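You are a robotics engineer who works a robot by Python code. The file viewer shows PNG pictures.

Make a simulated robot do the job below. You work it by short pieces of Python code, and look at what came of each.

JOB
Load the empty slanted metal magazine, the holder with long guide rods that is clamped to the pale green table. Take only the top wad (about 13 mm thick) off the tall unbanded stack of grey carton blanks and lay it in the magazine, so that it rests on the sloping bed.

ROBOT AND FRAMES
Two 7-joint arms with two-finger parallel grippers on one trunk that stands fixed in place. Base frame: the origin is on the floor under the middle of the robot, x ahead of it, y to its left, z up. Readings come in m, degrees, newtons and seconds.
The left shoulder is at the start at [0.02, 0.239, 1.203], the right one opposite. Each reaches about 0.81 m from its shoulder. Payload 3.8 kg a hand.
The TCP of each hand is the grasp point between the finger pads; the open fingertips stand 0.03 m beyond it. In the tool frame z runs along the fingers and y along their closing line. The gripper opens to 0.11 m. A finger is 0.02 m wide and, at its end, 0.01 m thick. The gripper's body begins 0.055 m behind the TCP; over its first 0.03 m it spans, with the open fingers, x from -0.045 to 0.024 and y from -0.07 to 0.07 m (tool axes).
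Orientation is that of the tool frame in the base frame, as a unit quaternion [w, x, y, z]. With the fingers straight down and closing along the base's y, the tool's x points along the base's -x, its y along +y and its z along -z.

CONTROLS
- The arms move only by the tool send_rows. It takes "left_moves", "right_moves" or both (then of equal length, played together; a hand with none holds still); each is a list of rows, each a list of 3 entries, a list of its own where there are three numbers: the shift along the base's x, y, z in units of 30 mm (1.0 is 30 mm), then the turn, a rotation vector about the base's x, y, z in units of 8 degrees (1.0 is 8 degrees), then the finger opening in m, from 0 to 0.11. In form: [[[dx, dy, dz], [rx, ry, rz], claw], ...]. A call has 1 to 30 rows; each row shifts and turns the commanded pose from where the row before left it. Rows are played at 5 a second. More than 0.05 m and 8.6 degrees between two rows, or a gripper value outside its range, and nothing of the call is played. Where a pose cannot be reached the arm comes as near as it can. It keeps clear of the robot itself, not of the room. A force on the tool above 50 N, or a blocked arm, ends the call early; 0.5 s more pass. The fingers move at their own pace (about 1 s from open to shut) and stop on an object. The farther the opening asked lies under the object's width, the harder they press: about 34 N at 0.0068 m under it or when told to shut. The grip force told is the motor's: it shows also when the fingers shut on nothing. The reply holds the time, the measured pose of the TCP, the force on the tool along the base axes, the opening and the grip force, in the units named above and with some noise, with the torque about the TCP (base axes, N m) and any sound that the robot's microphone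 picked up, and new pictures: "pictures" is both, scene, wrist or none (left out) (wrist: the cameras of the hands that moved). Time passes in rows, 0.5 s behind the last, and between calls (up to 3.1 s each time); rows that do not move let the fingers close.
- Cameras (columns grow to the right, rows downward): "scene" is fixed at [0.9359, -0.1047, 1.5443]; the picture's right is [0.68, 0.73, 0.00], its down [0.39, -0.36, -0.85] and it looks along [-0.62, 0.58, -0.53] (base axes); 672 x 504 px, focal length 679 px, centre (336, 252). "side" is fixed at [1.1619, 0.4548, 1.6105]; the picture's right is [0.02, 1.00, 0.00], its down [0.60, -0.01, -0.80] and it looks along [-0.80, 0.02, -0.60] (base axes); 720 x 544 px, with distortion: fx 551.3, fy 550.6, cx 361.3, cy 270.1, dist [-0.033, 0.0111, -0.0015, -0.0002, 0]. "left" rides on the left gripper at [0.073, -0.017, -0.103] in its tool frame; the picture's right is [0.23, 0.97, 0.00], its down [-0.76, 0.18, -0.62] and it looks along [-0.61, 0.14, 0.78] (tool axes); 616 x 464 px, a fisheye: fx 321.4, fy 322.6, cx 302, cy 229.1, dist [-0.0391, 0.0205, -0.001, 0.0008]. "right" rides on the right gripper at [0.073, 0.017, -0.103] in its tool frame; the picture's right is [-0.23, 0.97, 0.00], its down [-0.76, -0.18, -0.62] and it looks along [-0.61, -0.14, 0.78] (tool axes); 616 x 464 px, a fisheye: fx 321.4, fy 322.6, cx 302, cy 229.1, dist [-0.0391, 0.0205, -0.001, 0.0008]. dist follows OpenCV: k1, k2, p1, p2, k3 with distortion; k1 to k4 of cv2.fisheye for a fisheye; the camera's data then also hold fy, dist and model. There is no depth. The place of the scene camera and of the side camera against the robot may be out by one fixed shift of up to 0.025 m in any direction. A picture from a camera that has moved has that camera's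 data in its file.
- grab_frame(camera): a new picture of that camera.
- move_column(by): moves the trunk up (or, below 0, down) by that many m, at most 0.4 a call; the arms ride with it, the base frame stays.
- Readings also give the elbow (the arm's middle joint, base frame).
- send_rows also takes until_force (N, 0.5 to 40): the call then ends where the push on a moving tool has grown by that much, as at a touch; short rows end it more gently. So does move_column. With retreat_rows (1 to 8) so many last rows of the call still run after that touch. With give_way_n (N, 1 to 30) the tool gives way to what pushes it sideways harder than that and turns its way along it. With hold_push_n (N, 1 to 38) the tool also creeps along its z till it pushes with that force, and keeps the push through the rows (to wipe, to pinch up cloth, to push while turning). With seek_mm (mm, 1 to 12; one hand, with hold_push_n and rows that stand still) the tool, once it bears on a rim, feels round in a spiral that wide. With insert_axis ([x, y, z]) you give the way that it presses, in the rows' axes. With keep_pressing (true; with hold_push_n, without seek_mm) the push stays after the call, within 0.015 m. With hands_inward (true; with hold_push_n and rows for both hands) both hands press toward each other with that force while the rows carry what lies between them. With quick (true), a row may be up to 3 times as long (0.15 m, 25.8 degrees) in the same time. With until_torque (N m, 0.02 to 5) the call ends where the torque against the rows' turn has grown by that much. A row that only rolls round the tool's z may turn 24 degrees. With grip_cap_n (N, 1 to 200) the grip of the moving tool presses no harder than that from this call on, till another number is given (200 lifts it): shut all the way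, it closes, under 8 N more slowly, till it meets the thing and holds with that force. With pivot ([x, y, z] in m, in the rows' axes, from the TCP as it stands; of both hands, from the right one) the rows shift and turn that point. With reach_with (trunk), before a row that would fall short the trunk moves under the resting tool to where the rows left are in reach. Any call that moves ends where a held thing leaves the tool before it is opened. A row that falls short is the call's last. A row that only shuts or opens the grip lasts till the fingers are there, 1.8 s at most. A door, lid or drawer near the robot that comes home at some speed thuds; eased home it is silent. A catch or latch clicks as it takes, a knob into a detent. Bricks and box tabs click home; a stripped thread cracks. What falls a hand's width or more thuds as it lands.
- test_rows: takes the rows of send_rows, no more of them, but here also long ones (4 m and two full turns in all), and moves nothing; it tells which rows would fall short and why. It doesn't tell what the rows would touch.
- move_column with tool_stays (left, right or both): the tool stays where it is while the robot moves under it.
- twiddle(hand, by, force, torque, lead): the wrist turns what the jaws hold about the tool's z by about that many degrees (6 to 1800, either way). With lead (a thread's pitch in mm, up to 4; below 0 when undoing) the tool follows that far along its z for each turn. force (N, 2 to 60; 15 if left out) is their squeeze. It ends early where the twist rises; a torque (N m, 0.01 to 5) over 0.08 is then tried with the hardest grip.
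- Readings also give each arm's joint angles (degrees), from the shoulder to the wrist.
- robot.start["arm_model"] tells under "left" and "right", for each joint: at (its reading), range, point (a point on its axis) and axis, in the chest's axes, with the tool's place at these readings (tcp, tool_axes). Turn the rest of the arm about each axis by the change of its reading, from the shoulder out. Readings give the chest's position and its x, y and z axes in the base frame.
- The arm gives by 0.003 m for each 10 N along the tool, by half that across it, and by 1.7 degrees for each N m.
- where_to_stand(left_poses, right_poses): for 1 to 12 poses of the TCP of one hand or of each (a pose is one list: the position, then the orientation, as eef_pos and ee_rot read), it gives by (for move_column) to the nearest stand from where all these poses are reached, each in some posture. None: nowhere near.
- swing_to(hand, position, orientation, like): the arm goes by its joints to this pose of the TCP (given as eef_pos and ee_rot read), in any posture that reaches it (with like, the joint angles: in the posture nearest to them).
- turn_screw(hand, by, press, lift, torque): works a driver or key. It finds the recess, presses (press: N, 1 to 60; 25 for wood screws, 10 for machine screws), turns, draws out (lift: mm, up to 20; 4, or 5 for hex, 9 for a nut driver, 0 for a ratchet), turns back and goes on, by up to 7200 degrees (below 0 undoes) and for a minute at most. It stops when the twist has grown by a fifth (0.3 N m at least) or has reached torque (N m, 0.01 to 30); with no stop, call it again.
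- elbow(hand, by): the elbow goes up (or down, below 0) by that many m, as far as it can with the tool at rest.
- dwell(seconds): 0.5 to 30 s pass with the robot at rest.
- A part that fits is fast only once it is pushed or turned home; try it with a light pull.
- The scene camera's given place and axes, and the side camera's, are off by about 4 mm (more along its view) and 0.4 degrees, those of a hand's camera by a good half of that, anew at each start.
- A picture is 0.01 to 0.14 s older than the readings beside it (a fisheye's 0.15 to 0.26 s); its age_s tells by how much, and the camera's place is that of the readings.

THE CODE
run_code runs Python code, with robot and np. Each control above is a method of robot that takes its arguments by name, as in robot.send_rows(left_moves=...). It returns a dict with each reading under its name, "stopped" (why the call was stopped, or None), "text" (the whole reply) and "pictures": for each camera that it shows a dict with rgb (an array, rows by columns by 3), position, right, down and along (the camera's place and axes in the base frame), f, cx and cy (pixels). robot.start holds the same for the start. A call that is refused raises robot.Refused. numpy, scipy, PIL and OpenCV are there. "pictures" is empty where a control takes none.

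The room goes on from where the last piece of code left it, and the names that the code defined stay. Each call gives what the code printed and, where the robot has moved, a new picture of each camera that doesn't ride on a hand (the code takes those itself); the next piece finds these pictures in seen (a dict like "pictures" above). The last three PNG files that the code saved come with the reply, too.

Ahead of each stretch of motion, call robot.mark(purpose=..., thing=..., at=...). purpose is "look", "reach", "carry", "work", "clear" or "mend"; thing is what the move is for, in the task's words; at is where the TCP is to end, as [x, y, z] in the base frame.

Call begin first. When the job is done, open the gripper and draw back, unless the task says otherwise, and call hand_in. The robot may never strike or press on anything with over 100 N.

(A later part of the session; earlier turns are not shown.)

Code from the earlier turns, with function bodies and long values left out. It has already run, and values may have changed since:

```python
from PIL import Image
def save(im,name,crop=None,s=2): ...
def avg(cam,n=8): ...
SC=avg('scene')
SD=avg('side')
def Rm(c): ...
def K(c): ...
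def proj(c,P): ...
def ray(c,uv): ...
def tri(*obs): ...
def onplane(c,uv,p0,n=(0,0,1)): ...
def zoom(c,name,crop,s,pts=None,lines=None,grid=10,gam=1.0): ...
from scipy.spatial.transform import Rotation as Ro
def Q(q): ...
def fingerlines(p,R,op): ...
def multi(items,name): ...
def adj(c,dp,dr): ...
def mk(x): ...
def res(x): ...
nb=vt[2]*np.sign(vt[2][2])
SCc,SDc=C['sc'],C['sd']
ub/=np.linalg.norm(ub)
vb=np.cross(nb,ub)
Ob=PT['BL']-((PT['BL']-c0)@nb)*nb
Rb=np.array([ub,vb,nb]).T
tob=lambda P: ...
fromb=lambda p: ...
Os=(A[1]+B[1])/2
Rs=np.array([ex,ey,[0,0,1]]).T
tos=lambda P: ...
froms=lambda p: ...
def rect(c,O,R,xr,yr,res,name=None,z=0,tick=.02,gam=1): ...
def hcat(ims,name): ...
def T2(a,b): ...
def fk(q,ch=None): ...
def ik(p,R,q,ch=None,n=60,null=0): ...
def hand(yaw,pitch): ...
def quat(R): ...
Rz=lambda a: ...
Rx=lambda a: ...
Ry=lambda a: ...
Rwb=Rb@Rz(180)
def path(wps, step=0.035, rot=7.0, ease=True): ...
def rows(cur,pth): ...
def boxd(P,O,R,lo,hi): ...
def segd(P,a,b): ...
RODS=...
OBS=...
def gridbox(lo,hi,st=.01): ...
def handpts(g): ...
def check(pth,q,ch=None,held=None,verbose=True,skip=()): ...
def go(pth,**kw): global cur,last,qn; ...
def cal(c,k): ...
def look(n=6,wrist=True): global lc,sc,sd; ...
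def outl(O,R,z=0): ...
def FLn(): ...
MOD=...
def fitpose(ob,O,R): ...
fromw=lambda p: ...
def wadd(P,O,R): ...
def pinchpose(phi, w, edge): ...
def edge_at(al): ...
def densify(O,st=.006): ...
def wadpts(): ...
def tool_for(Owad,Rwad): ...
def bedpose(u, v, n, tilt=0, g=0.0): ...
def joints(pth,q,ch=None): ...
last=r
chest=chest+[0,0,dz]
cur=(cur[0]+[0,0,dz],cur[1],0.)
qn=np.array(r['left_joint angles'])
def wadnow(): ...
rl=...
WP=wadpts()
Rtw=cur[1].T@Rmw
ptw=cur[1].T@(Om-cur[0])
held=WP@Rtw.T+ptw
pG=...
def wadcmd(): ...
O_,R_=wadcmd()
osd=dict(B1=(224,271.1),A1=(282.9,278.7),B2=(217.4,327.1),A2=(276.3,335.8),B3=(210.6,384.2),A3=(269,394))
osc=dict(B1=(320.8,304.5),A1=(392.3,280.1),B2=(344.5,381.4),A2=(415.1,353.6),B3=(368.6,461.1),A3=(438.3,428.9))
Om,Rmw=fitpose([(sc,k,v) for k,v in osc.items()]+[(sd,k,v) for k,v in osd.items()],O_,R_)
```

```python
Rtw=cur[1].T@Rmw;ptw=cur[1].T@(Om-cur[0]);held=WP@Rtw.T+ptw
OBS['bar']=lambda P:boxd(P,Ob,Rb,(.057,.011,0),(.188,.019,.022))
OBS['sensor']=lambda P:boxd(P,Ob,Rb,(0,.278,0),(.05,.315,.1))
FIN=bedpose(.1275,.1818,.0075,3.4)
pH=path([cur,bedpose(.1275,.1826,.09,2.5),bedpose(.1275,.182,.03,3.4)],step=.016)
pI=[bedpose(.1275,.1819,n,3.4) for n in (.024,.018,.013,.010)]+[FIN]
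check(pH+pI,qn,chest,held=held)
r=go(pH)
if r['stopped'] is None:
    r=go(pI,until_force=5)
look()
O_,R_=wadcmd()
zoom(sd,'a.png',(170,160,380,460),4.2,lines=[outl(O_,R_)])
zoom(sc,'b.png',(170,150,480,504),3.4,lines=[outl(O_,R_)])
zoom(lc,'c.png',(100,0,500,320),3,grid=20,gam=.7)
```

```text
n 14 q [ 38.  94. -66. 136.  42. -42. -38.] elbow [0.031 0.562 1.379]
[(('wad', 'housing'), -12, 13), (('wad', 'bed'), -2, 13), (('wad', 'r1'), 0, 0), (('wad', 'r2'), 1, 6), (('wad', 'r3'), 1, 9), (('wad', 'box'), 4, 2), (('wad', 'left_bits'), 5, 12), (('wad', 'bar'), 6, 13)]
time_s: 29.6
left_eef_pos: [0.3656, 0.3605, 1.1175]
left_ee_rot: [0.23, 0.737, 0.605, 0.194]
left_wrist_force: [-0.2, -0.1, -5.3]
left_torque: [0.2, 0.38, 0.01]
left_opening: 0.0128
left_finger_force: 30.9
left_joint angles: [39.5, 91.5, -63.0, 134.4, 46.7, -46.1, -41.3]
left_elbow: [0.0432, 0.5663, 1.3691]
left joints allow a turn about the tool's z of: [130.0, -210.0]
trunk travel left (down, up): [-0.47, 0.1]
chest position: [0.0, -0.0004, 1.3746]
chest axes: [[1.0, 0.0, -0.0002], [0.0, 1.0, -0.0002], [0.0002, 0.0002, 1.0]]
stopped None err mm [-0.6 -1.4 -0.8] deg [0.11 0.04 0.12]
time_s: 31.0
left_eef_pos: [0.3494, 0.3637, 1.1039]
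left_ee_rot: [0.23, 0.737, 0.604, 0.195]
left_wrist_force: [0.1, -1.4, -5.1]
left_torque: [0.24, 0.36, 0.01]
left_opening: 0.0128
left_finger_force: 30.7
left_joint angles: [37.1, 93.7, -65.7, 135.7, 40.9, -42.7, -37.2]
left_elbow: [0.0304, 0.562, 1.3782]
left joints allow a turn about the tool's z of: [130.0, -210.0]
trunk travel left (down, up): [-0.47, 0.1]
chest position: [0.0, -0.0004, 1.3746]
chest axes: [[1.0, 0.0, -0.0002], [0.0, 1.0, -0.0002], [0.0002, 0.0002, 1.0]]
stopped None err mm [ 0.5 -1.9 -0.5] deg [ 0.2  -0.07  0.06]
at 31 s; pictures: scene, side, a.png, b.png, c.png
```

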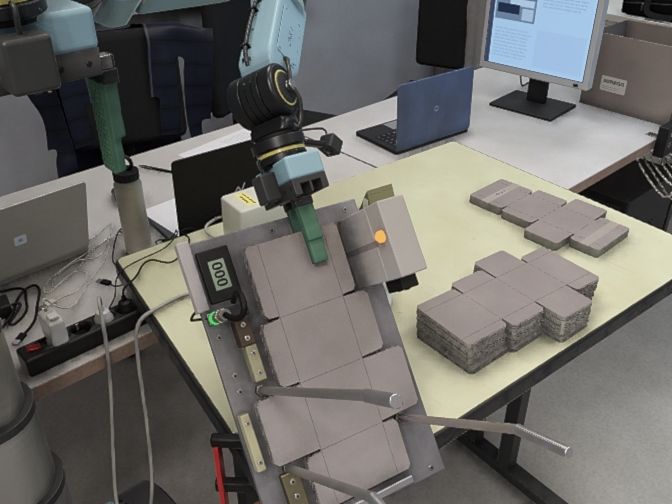

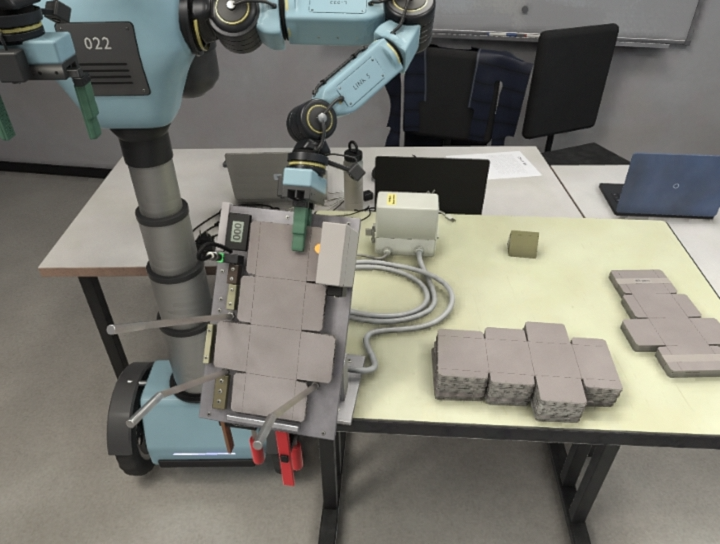

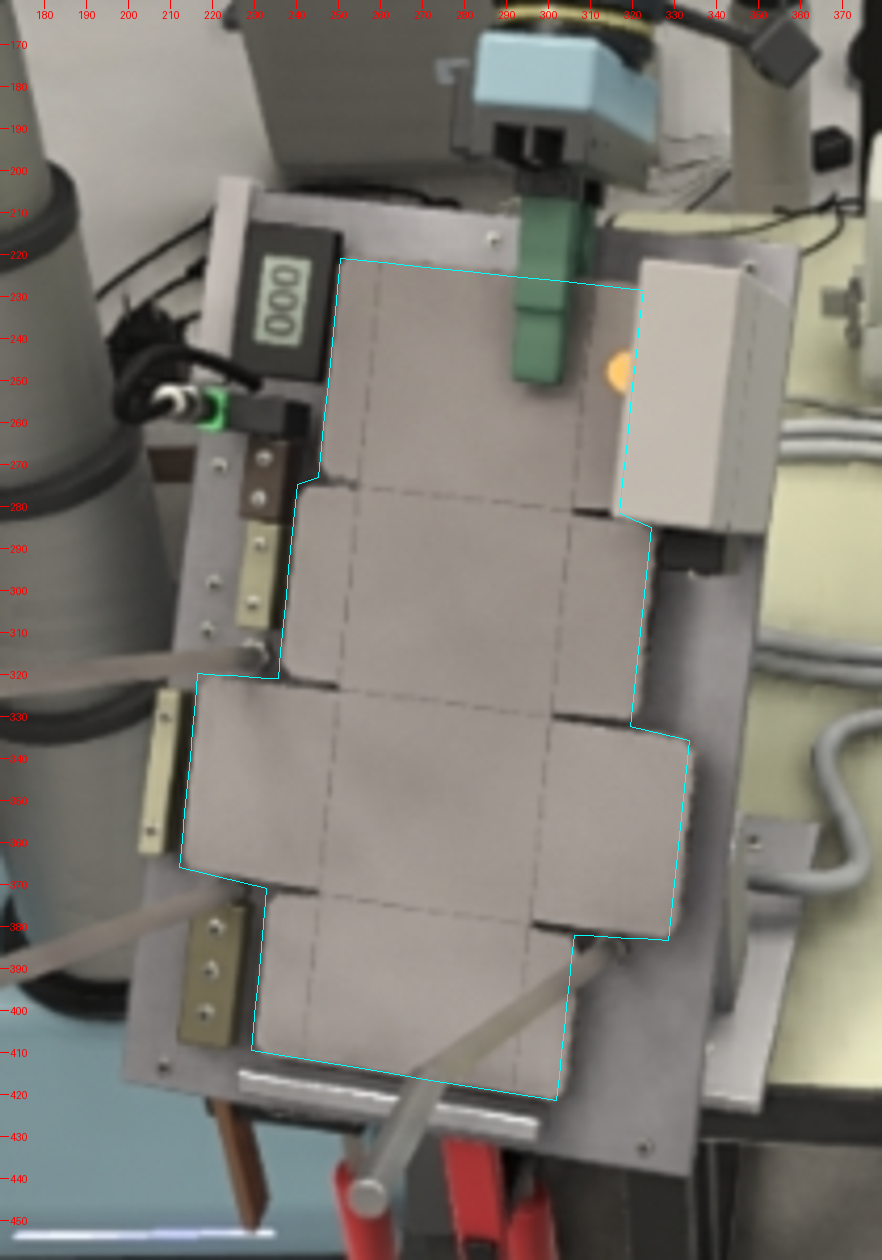

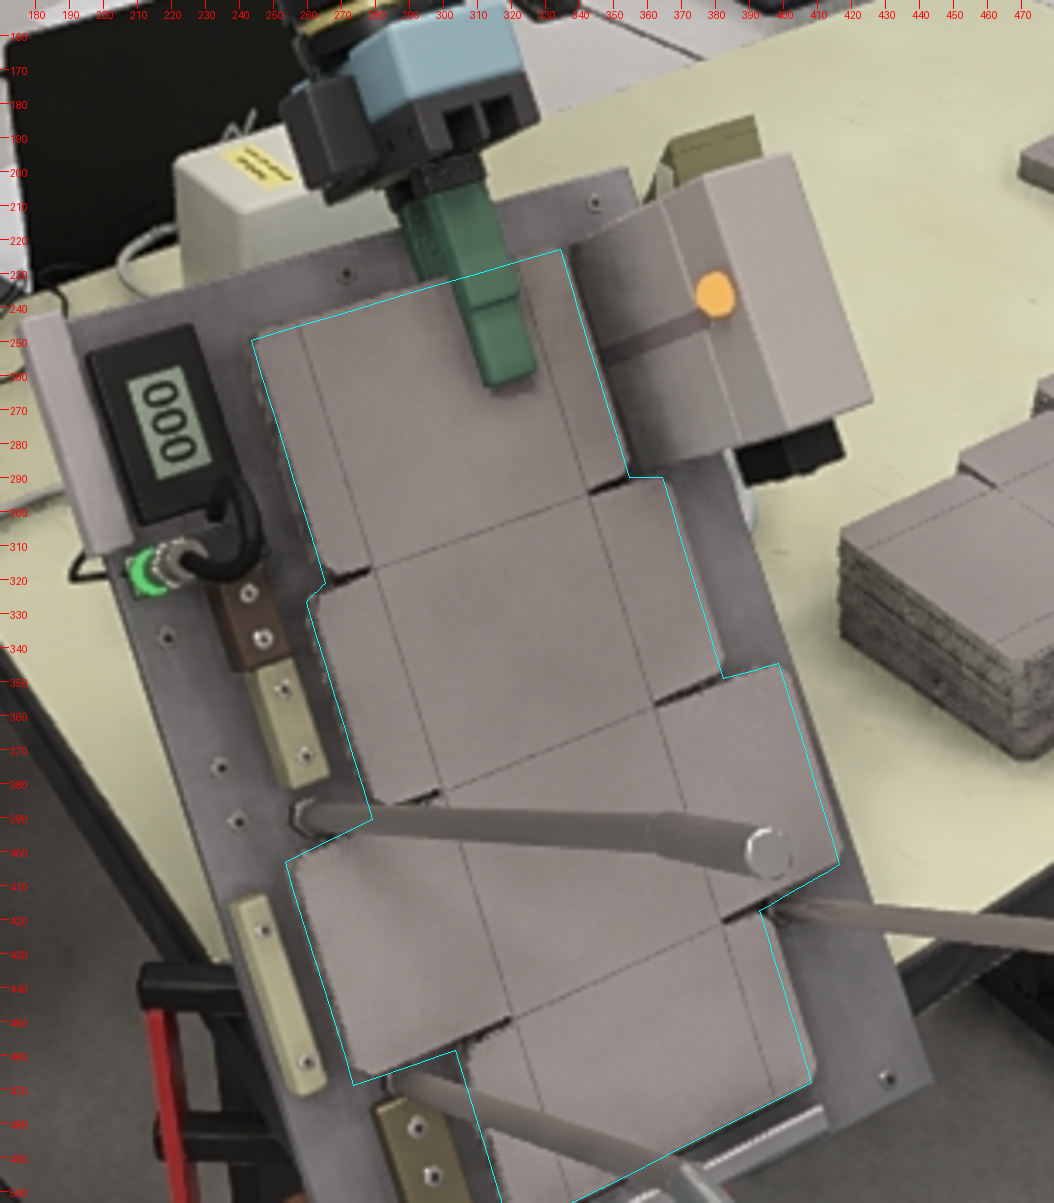

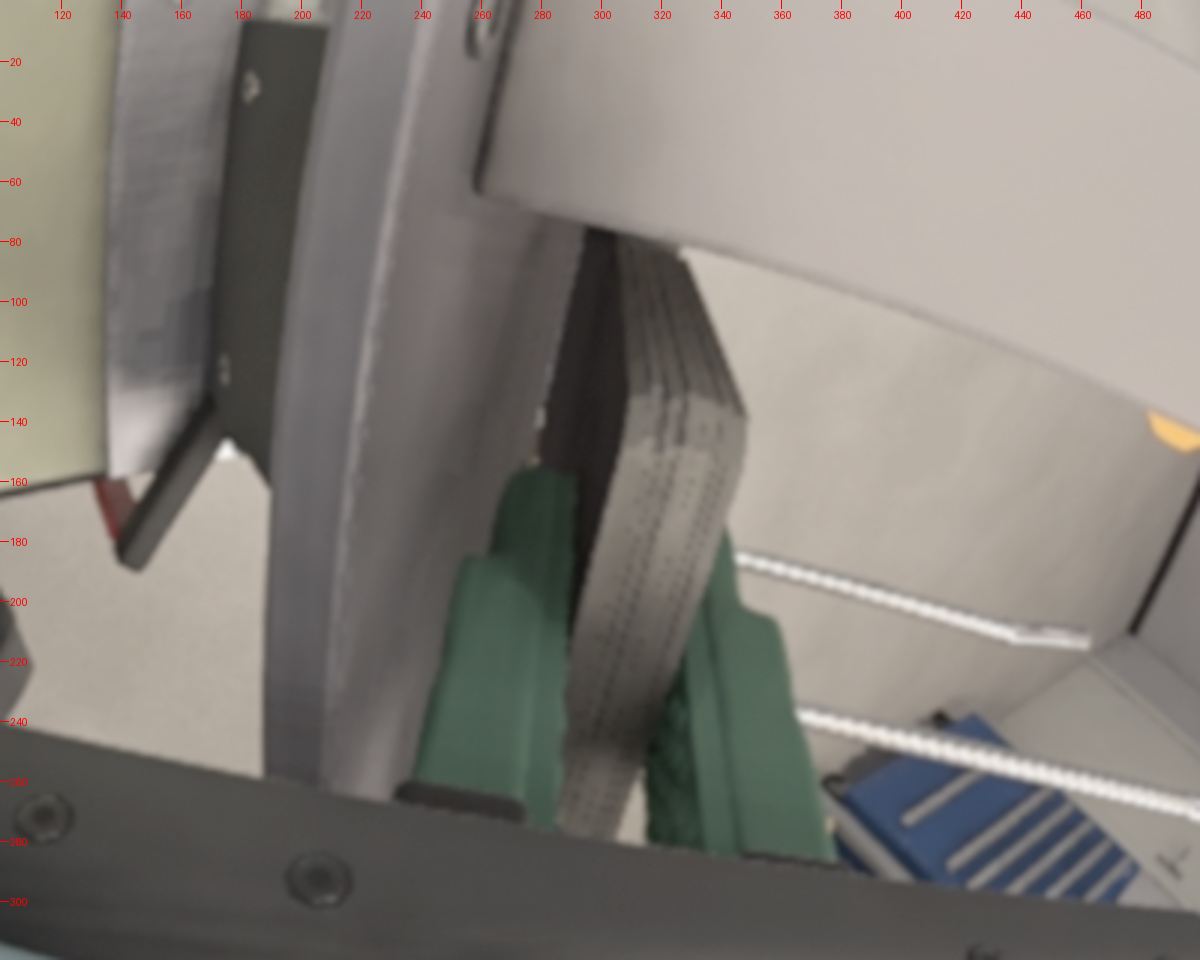

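```python
osd=dict(B1=(255.2,275.5),A1=(305.9,281.2),B2=(250.5,323.3),A2=(300.9,330),B3=(245.7,372.1),A3=(296.2,379.3))
osc=dict(B1=(279.2,316.9),A1=(342.4,294.8),B2=(299.5,382.4),A2=(361.6,356.9),B3=(320.4,448.9),A3=(381.6,420.7))
for k in osd:
    P,e=tri((sc,osc[k]),(sd,osd[k]));print(k,(tob(P)*1000).round(1),e)
Om,Rmw=fitpose([(sc,k,v) for k,v in osc.items()]+[(sd,k,v) for k,v in osd.items()],O_,R_)
print('measured',tob(Om)*1000,np.degrees(Rb.T@Ro.from_matrix(Rmw@Rwb.T).as_rotvec()))
print('underside corners',(tob(np.array([[-.065,.156,-.0128],[.067,.156,-.0128],[-.03,-.164,-.0128]])@Rmw.T+Om)*1000).round(1))
print('tcp',tob(last['left_eef_pos'])*1000,tob(cur[0])*1000)
bl=[fromb([[0,.385,0],[.249,.385,0]]),fromb([[.212,.361,0],[.249,.361,0]]),fromb([[.212,.361,0],[.212,.361,.118]])]
zoom(lc,'c.png',(150,0,400,300),4,grid=20,gam=.7,lines=bl+FLn()+[outl(Om,Rmw,-.0128)])
```

```text
B1 [ 83.8 265.6  26.2] [array([0.1, 0.4]), array([ 0. , -0.3])]
A1 [173.9 266.   26.4] [array([0.1, 0.2]), array([ 0. , -0.1])]
B2 [ 83.9 182.   21.6] [array([0. , 0.1]), array([ 0. , -0.1])]
A2 [174.2 182.5  21.8] [array([0.1, 0.3]), array([ 0. , -0.2])]
B3 [84.3 96.4 17.4] [array([0. , 0.1]), array([ 0. , -0.1])]
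A3 [174.9  96.8  16.9] [array([0., 0.]), array([ 0., -0.])]
res [ 0.   0.  -0.2 -0.2  0.3  0.3  0.2  0.6  0.1  0.  -0.2  0.1  0.1 -0.6 -0.  -0.5  0.1  0.1  0.  -0.   0.3 -0.1 -0.2 -0. ]
measured [129.1663 181.9137  21.6311] [ 3.2055 -0.1242  0.2671]
underside corners [[194.9  27.2   0.3]
 [ 62.9  26.6  -0. ]
 [158.4 346.5  18.1]]
tcp [153.9755 346.368   24.9225] [155.7578 347.2933  24.4982]
at 31 s; pictures: c.png
```

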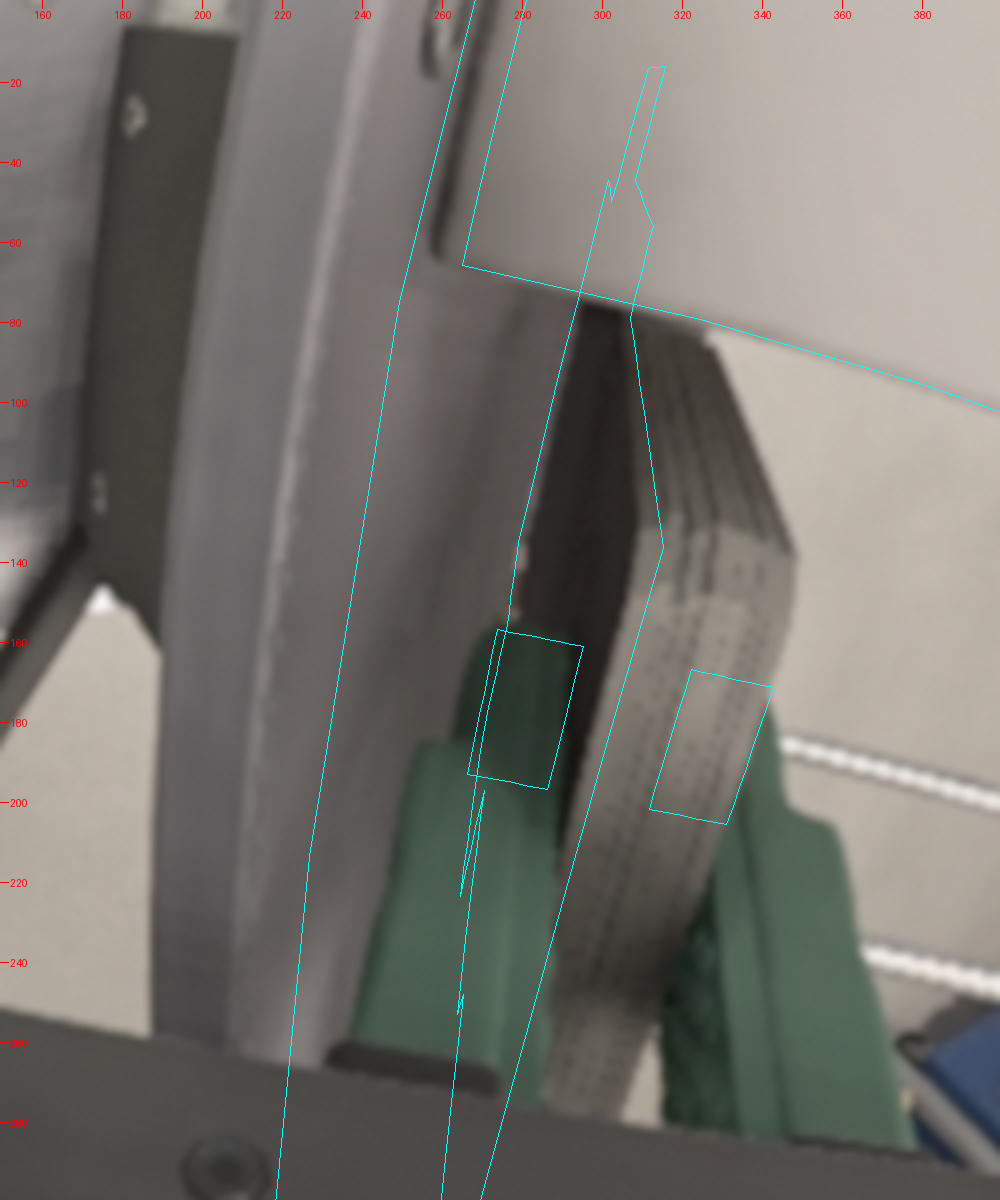

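```python
R0_=cur[1];tip0=cur[0]+R0_@np.array([0,-.0064,.03]);print(tob(tip0)*1000)
def tippose(dv,dn,extra,w):
    R=Ro.from_rotvec(ub*np.radians(extra)).as_matrix()@R0_
    return (tip0+vb*dv+nb*dn-R@np.array([0,-w/2,.03]),R,w)
pJ=[tippose(0,-.001,0,.019)]
pK=[tippose(.005,-.0015,1.2,.019),tippose(.013,-.0025,3.2,.023),tippose(.023,-.0035,5,.023),tippose(.034,-.0038,6,.023),tippose(.045,-.0038,6,.023),tippose(.056,-.003,6,.023)]
for p,R,g in pJ+pK: print((tob(p)*1000).round(1),Rb.T@R[:,2],round(OBS['bed'](handpts(g)['fing']@R.T+p).min()*1000,1))
END=(fromb([.165,.455,.085]),pK[-1][1],.09)
pL=path([pK[-1],(fromb([.158,.425,.04]),pK[-1][1],.04),END],step=.025)
check(pJ+pK+pL,qn,chest)
print(robot.test_rows(left_moves=rows(cur,pJ+pK+pL))['text'])
```

```text
[156.1289 317.6325  16.6842]
[155.8 347.1  26.6] [ 0.0146 -0.9988 -0.0474] 2.0
[155.8 351.9  26.7] [ 0.0146 -0.9976 -0.0683] 2.2
[155.8 359.3  28.7] [ 0.0146 -0.9946 -0.1031] 2.3
[155.8 368.8  28.6] [ 0.0146 -0.9908 -0.1343] 2.3
[155.8 379.5  28.8] [ 0.0146 -0.9883 -0.1515] 2.5
[155.8 390.5  28.8] [ 0.0146 -0.9883 -0.1515] 2.9
[155.8 401.5  29.6] [ 0.0146 -0.9883 -0.1515] 3.7
n 12 q [ 46. 104. -47. 139.  80. -58. -57.] elbow [-0.007  0.557  1.427]
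[(('fing', 'bed'), 2, 0), (('body', 'bed'), 18, 0), (('fing', 'box'), 45, 2), (('body', 'box'), 49, 0), (('cam', 'bed'), 54, 0), (('wrist', 'bed'), 55, 0), (('body', 'left_bits'), 56, 0), (('cam', 'box'), 76, 0)]
every row is in reach
at 31 s; pictures: scene, side
```

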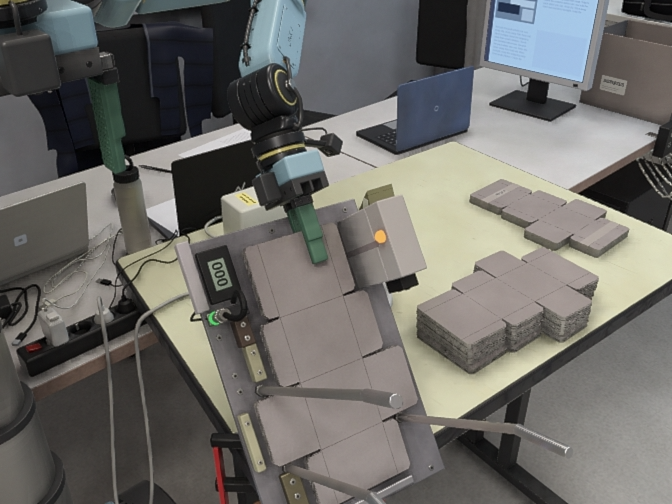

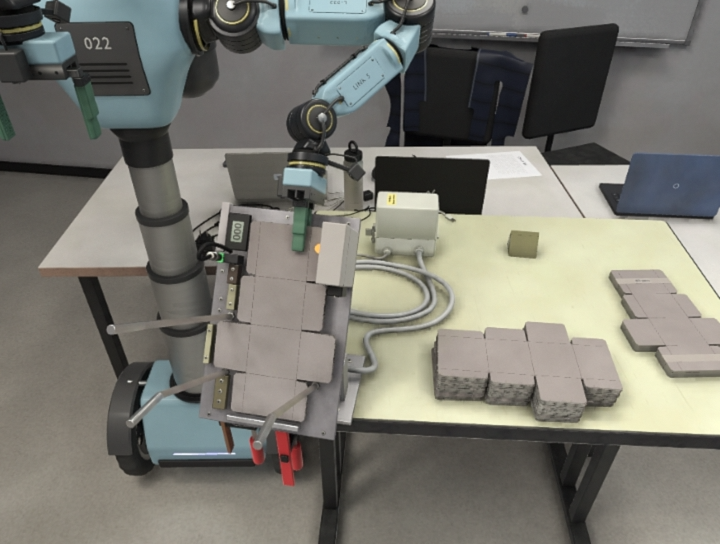

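```python
robot.mark(purpose='clear',thing='top wad of carton blanks, in the magazine',at=END[0].tolist())
r=go(pJ+[pJ[0]])
r=go(pK,until_force=10)
look()
zoom(sc,'b.png',(170,120,480,504),3.2)
zoom(lc,'c.png',(100,0,500,320),3,grid=20,gam=.7)
```

```text
time_s: 32.2
left_eef_pos: [0.3511, 0.3643, 1.1044]
left_ee_rot: [0.231, 0.738, 0.604, 0.195]
left_wrist_force: [-1.1, -1.2, -0.1]
left_torque: [0.01, 0.0, 0.0]
left_opening: 0.0188
left_finger_force: 0.6
left_joint angles: [37.2, 93.6, -65.4, 135.6, 41.4, -42.8, -37.6]
left_elbow: [0.0331, 0.559, 1.3768]
left joints allow a turn about the tool's z of: [130.0, -210.0]
trunk travel left (down, up): [-0.47, 0.1]
chest position: [0.0003, 0.0005, 1.3759]
chest axes: [[1.0, 0.0, 0.0002], [0.0, 1.0, 0.0], [-0.0002, 0.0, 1.0]]
stopped None err mm [ 0.5 -1.  -1.1] deg [ 0.14 -0.12 -0.03]
time_s: 34.8
left_eef_pos: [0.3207, 0.3699, 1.1485]
left_ee_rot: [0.191, 0.748, 0.614, 0.162]
left_wrist_force: [0.1, -0.4, 0.4]
left_torque: [-0.01, -0.02, 0.01]
left_opening: 0.023
left_finger_force: 0.1
left_joint angles: [41.6, 101.6, -59.7, 141.2, 61.3, -49.1, -47.7]
left_elbow: [0.005, 0.5598, 1.4115]
left joints allow a turn about the tool's z of: [230.0, -220.0]
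trunk travel left (down, up): [-0.47, 0.1]
chest position: [-0.0002, 0.0005, 1.3708]
chest axes: [[1.0, 0.0, 0.0001], [0.0, 1.0, 0.0001], [-0.0001, -0.0001, 1.0]]
stopped None err mm [ 0.3 -2.  -1.9] deg [0.02 0.06 0.13]
at 35 s; pictures: scene, side, b.png, c.png
```

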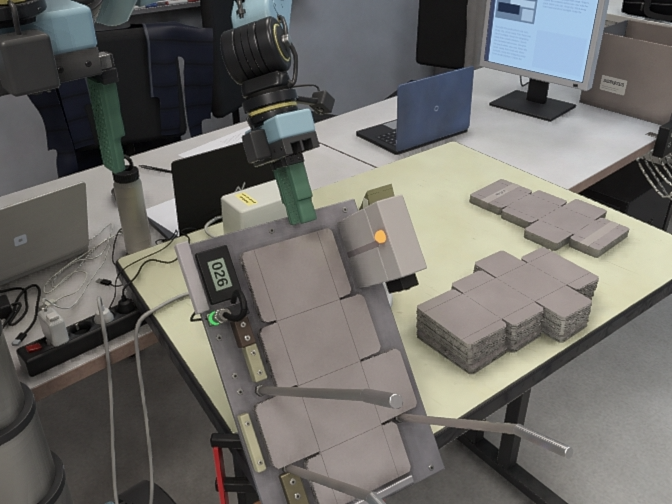

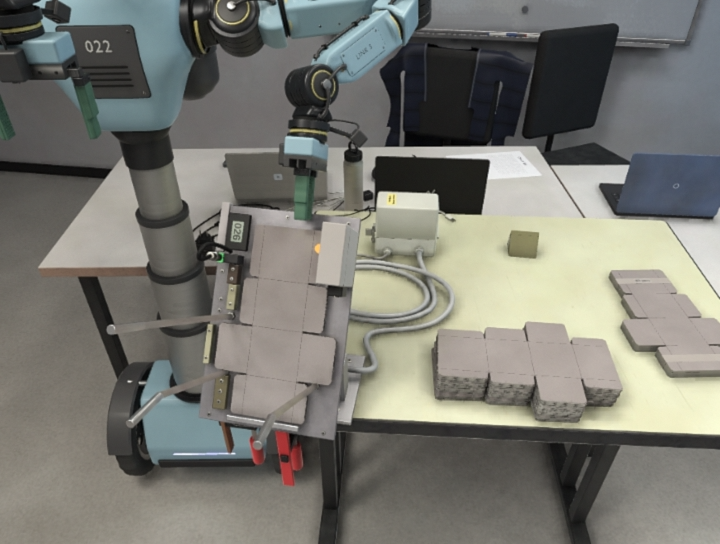

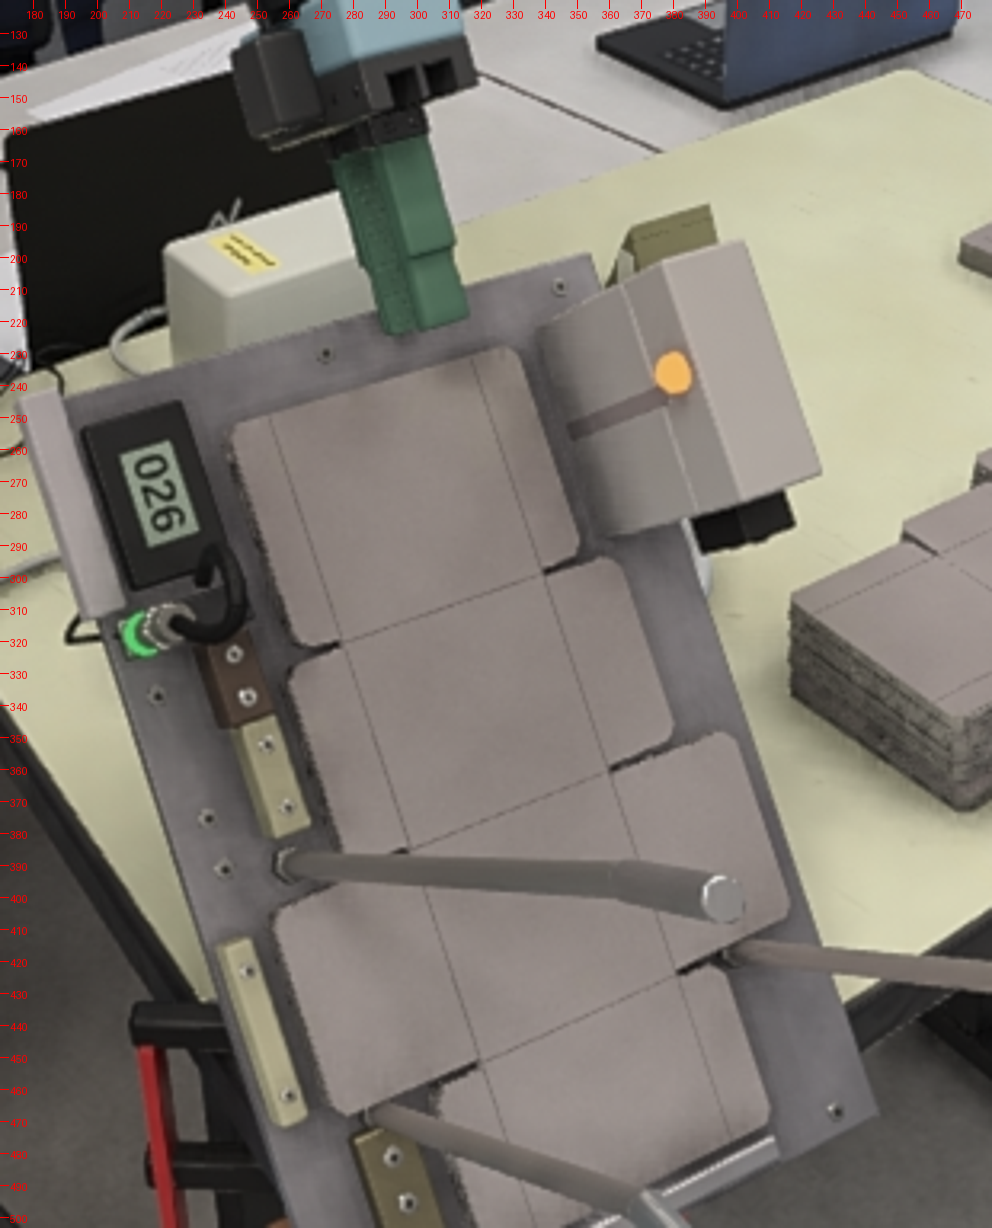

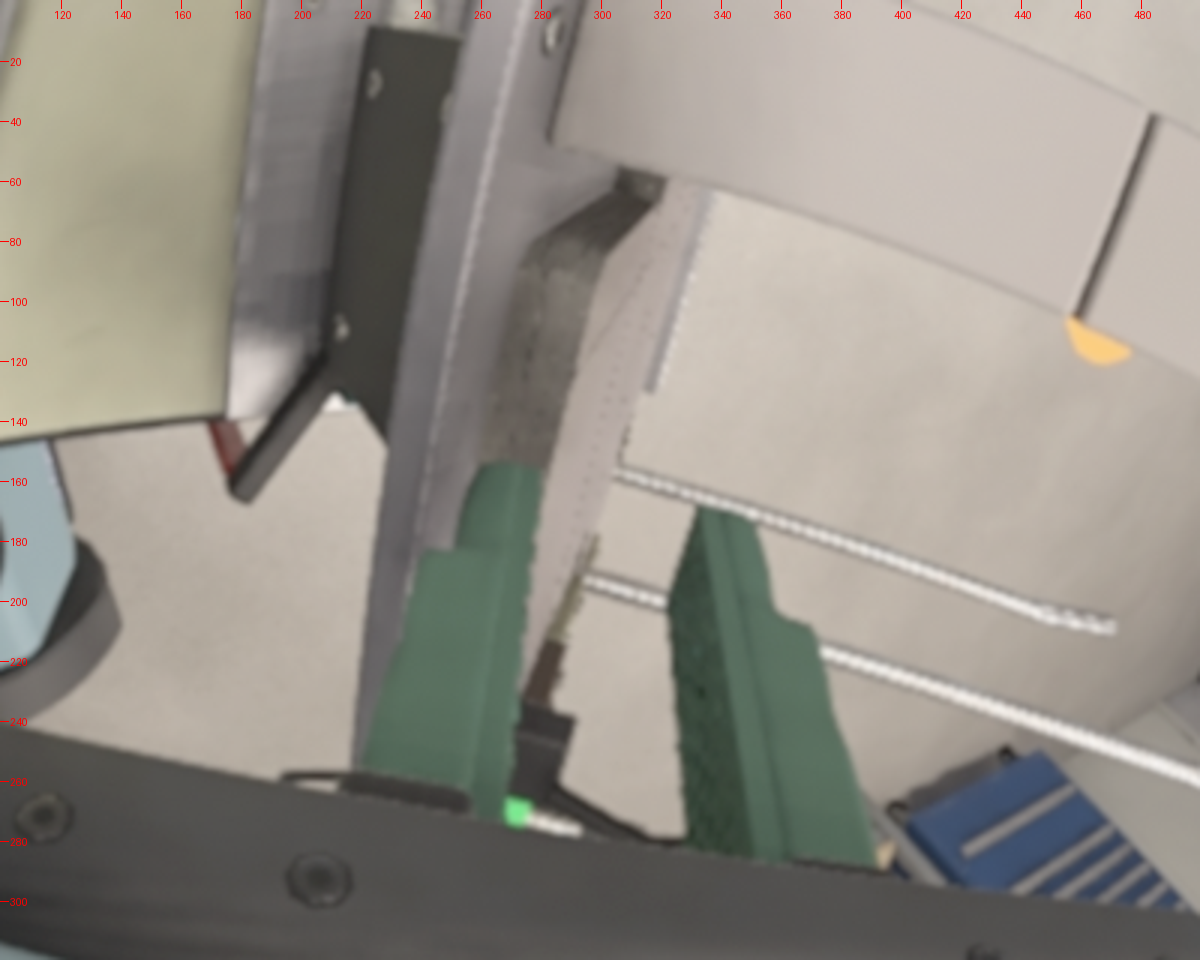

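```python
END=(fromb([.165,.46,.125]),cur[1],.11)
pL=path([cur,(fromb([.158,.425,.055]),cur[1],.045),END],step=.03)
check(pL,qn,chest)
robot.mark(purpose='clear',thing='top wad of carton blanks, in the magazine',at=END[0].tolist())
r=go(pL)
look()
Of=fromb([.129,.1785,.0128])
hcat([rect(c,Ob,Rb,(-.01,.26),(-.01,.39),.00042,z=.0128) for c in (sc,sd)],'a.png')
zoom(sc,'b.png',(400,170,650,390),4.5,lines=[outl(Os,Rs,-.013)])
for nm,a,b in (('sc',SC,sc),('sd',SD,sd)):
    d=np.abs(a['rgb'].astype(int)-b['rgb'].astype(int)).max(2);globals()['d'+nm]=Image.fromarray((d*3).clip(0,255).astype(np.uint8)).convert('RGB')
hcat([dsc,dsd],'c.png')
```

```text
n 5 q [ 50.  95. -41. 134.  83. -69. -58.] elbow [0.027 0.562 1.397]
[(('fing', 'bed'), 9, 0), (('fing', 'box'), 47, 0), (('body', 'bed'), 87, 0), (('fing', 'left_bits'), 91, 0), (('body', 'left_bits'), 100, 0), (('body', 'box'), 100, 0), (('fing', 'sensor'), 116, 0), (('cam', 'bed'), 123, 0)]
time_s: 36.3
left_eef_pos: [0.3605, 0.3714, 1.2543]
left_ee_rot: [0.191, 0.748, 0.614, 0.163]
left_wrist_force: [0.4, -0.3, 0.2]
left_torque: [0.0, 0.0, -0.02]
left_opening: 0.1095
left_finger_force: 0.0
left_joint angles: [54.3, 94.4, -45.1, 134.3, 83.0, -70.1, -57.9]
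left_elbow: [0.0278, 0.5644, 1.3888]
left joints allow a turn about the tool's z of: [110.0, -230.0]
trunk travel left (down, up): [-0.47, 0.1]
chest position: [-0.0004, -0.0002, 1.3728]
chest axes: [[1.0, 0.0, 0.0001], [0.0, 1.0, 0.0001], [-0.0001, -0.0001, 1.0]]
stopped None err mm [-0.5 -1.1 -0.7] deg [ 0.09 -0.02  0.16]
at 36 s; pictures: scene, side, a.png, b.png, c.png
```

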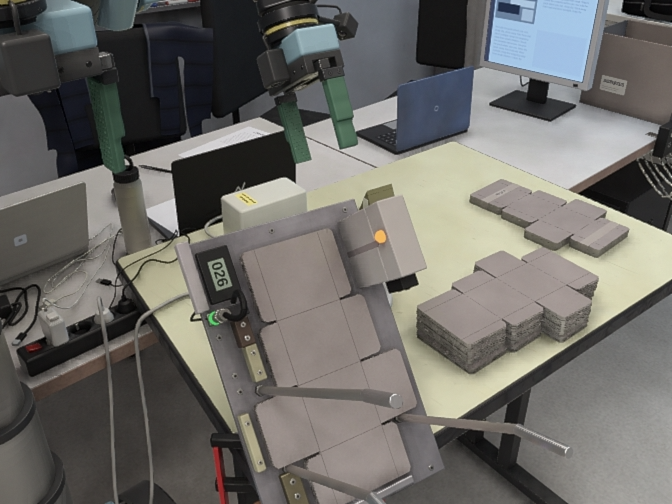

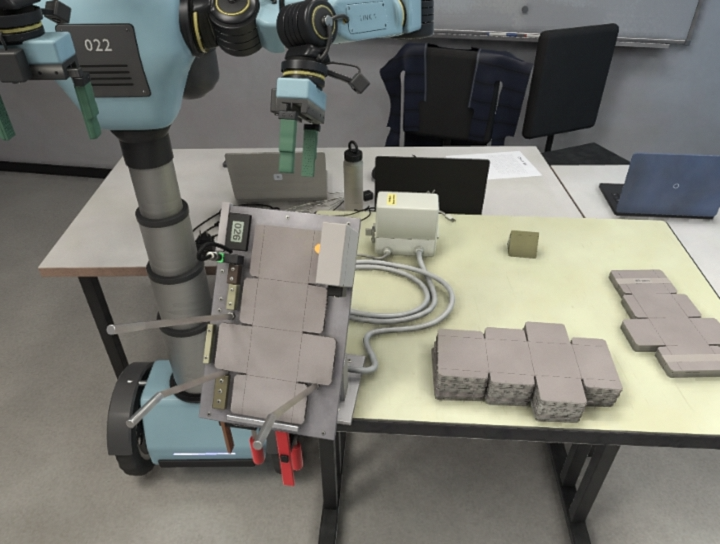

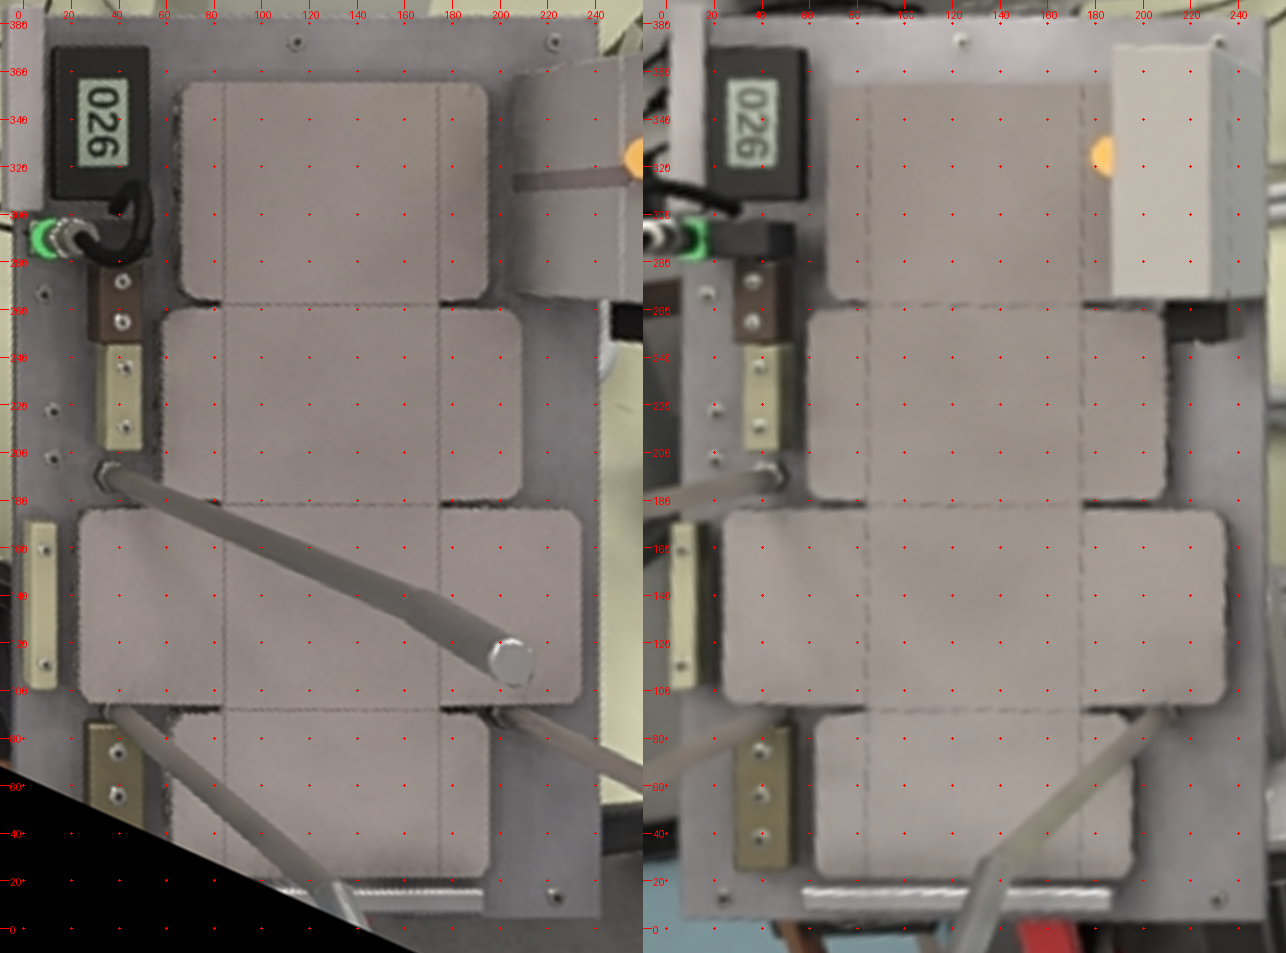

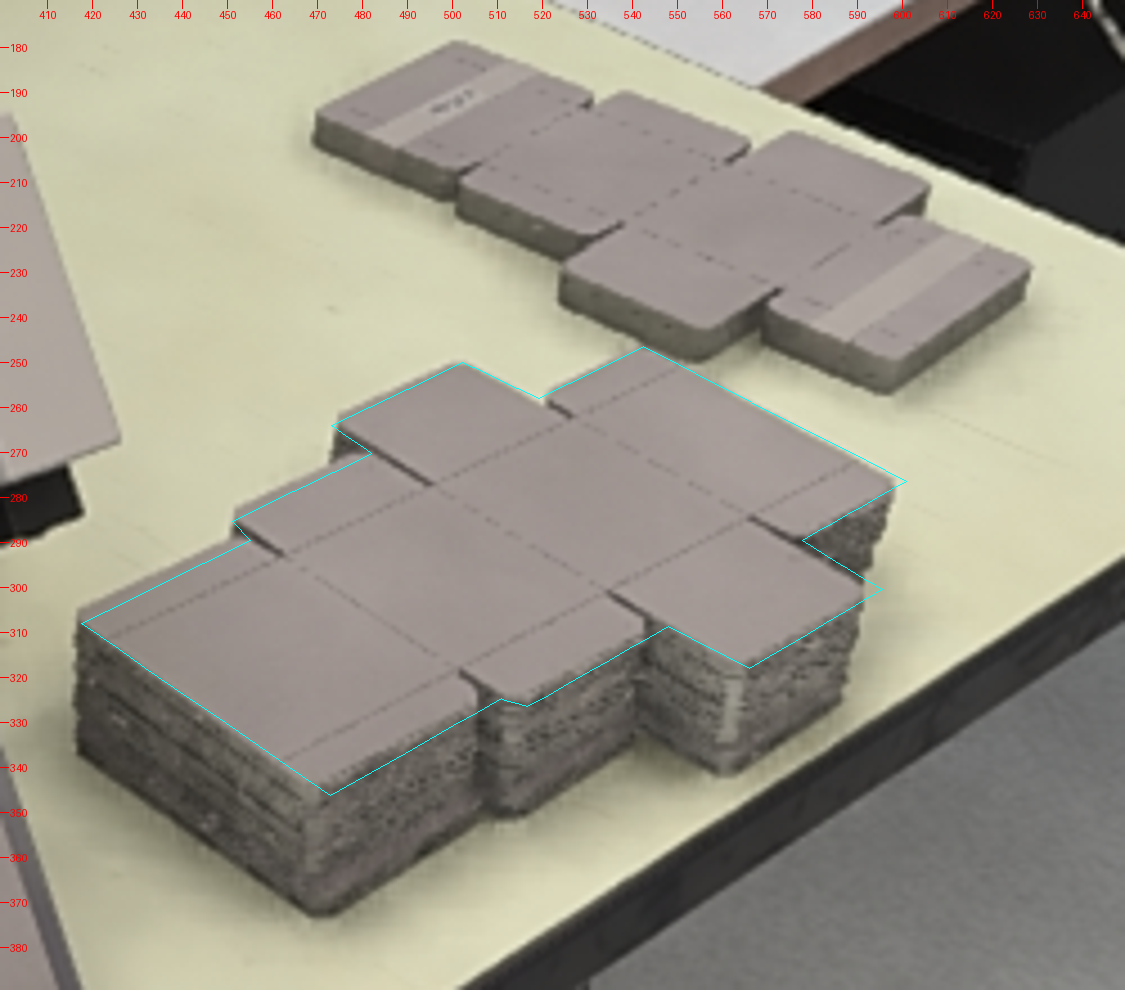

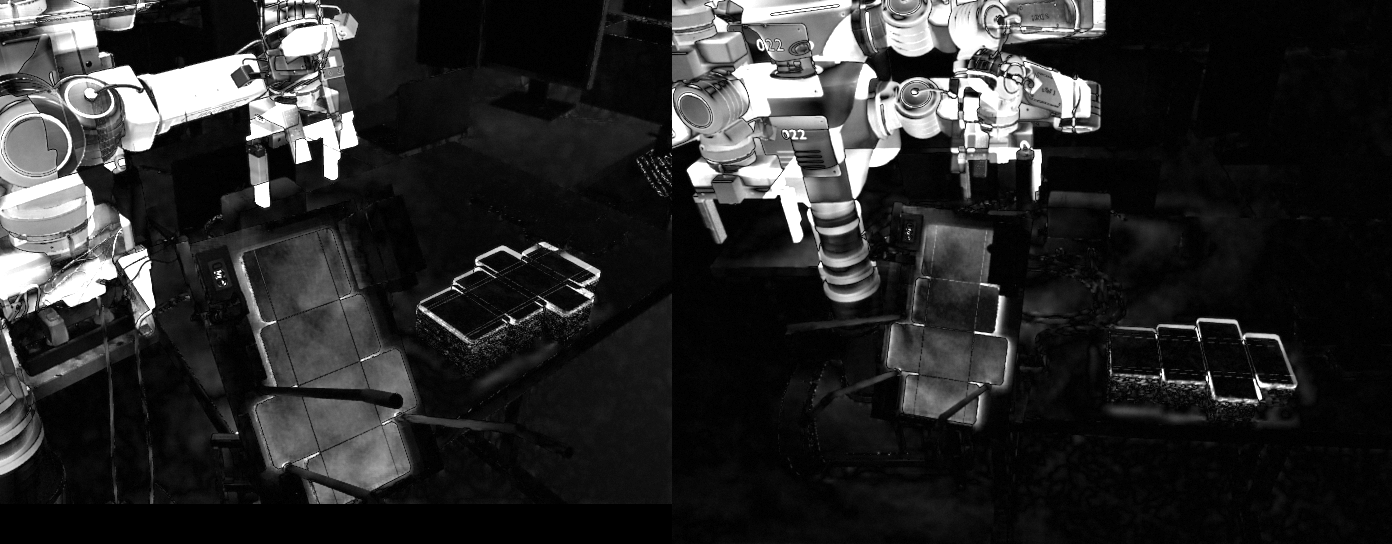

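Request:
hand_in()

```text
Handed in.
```

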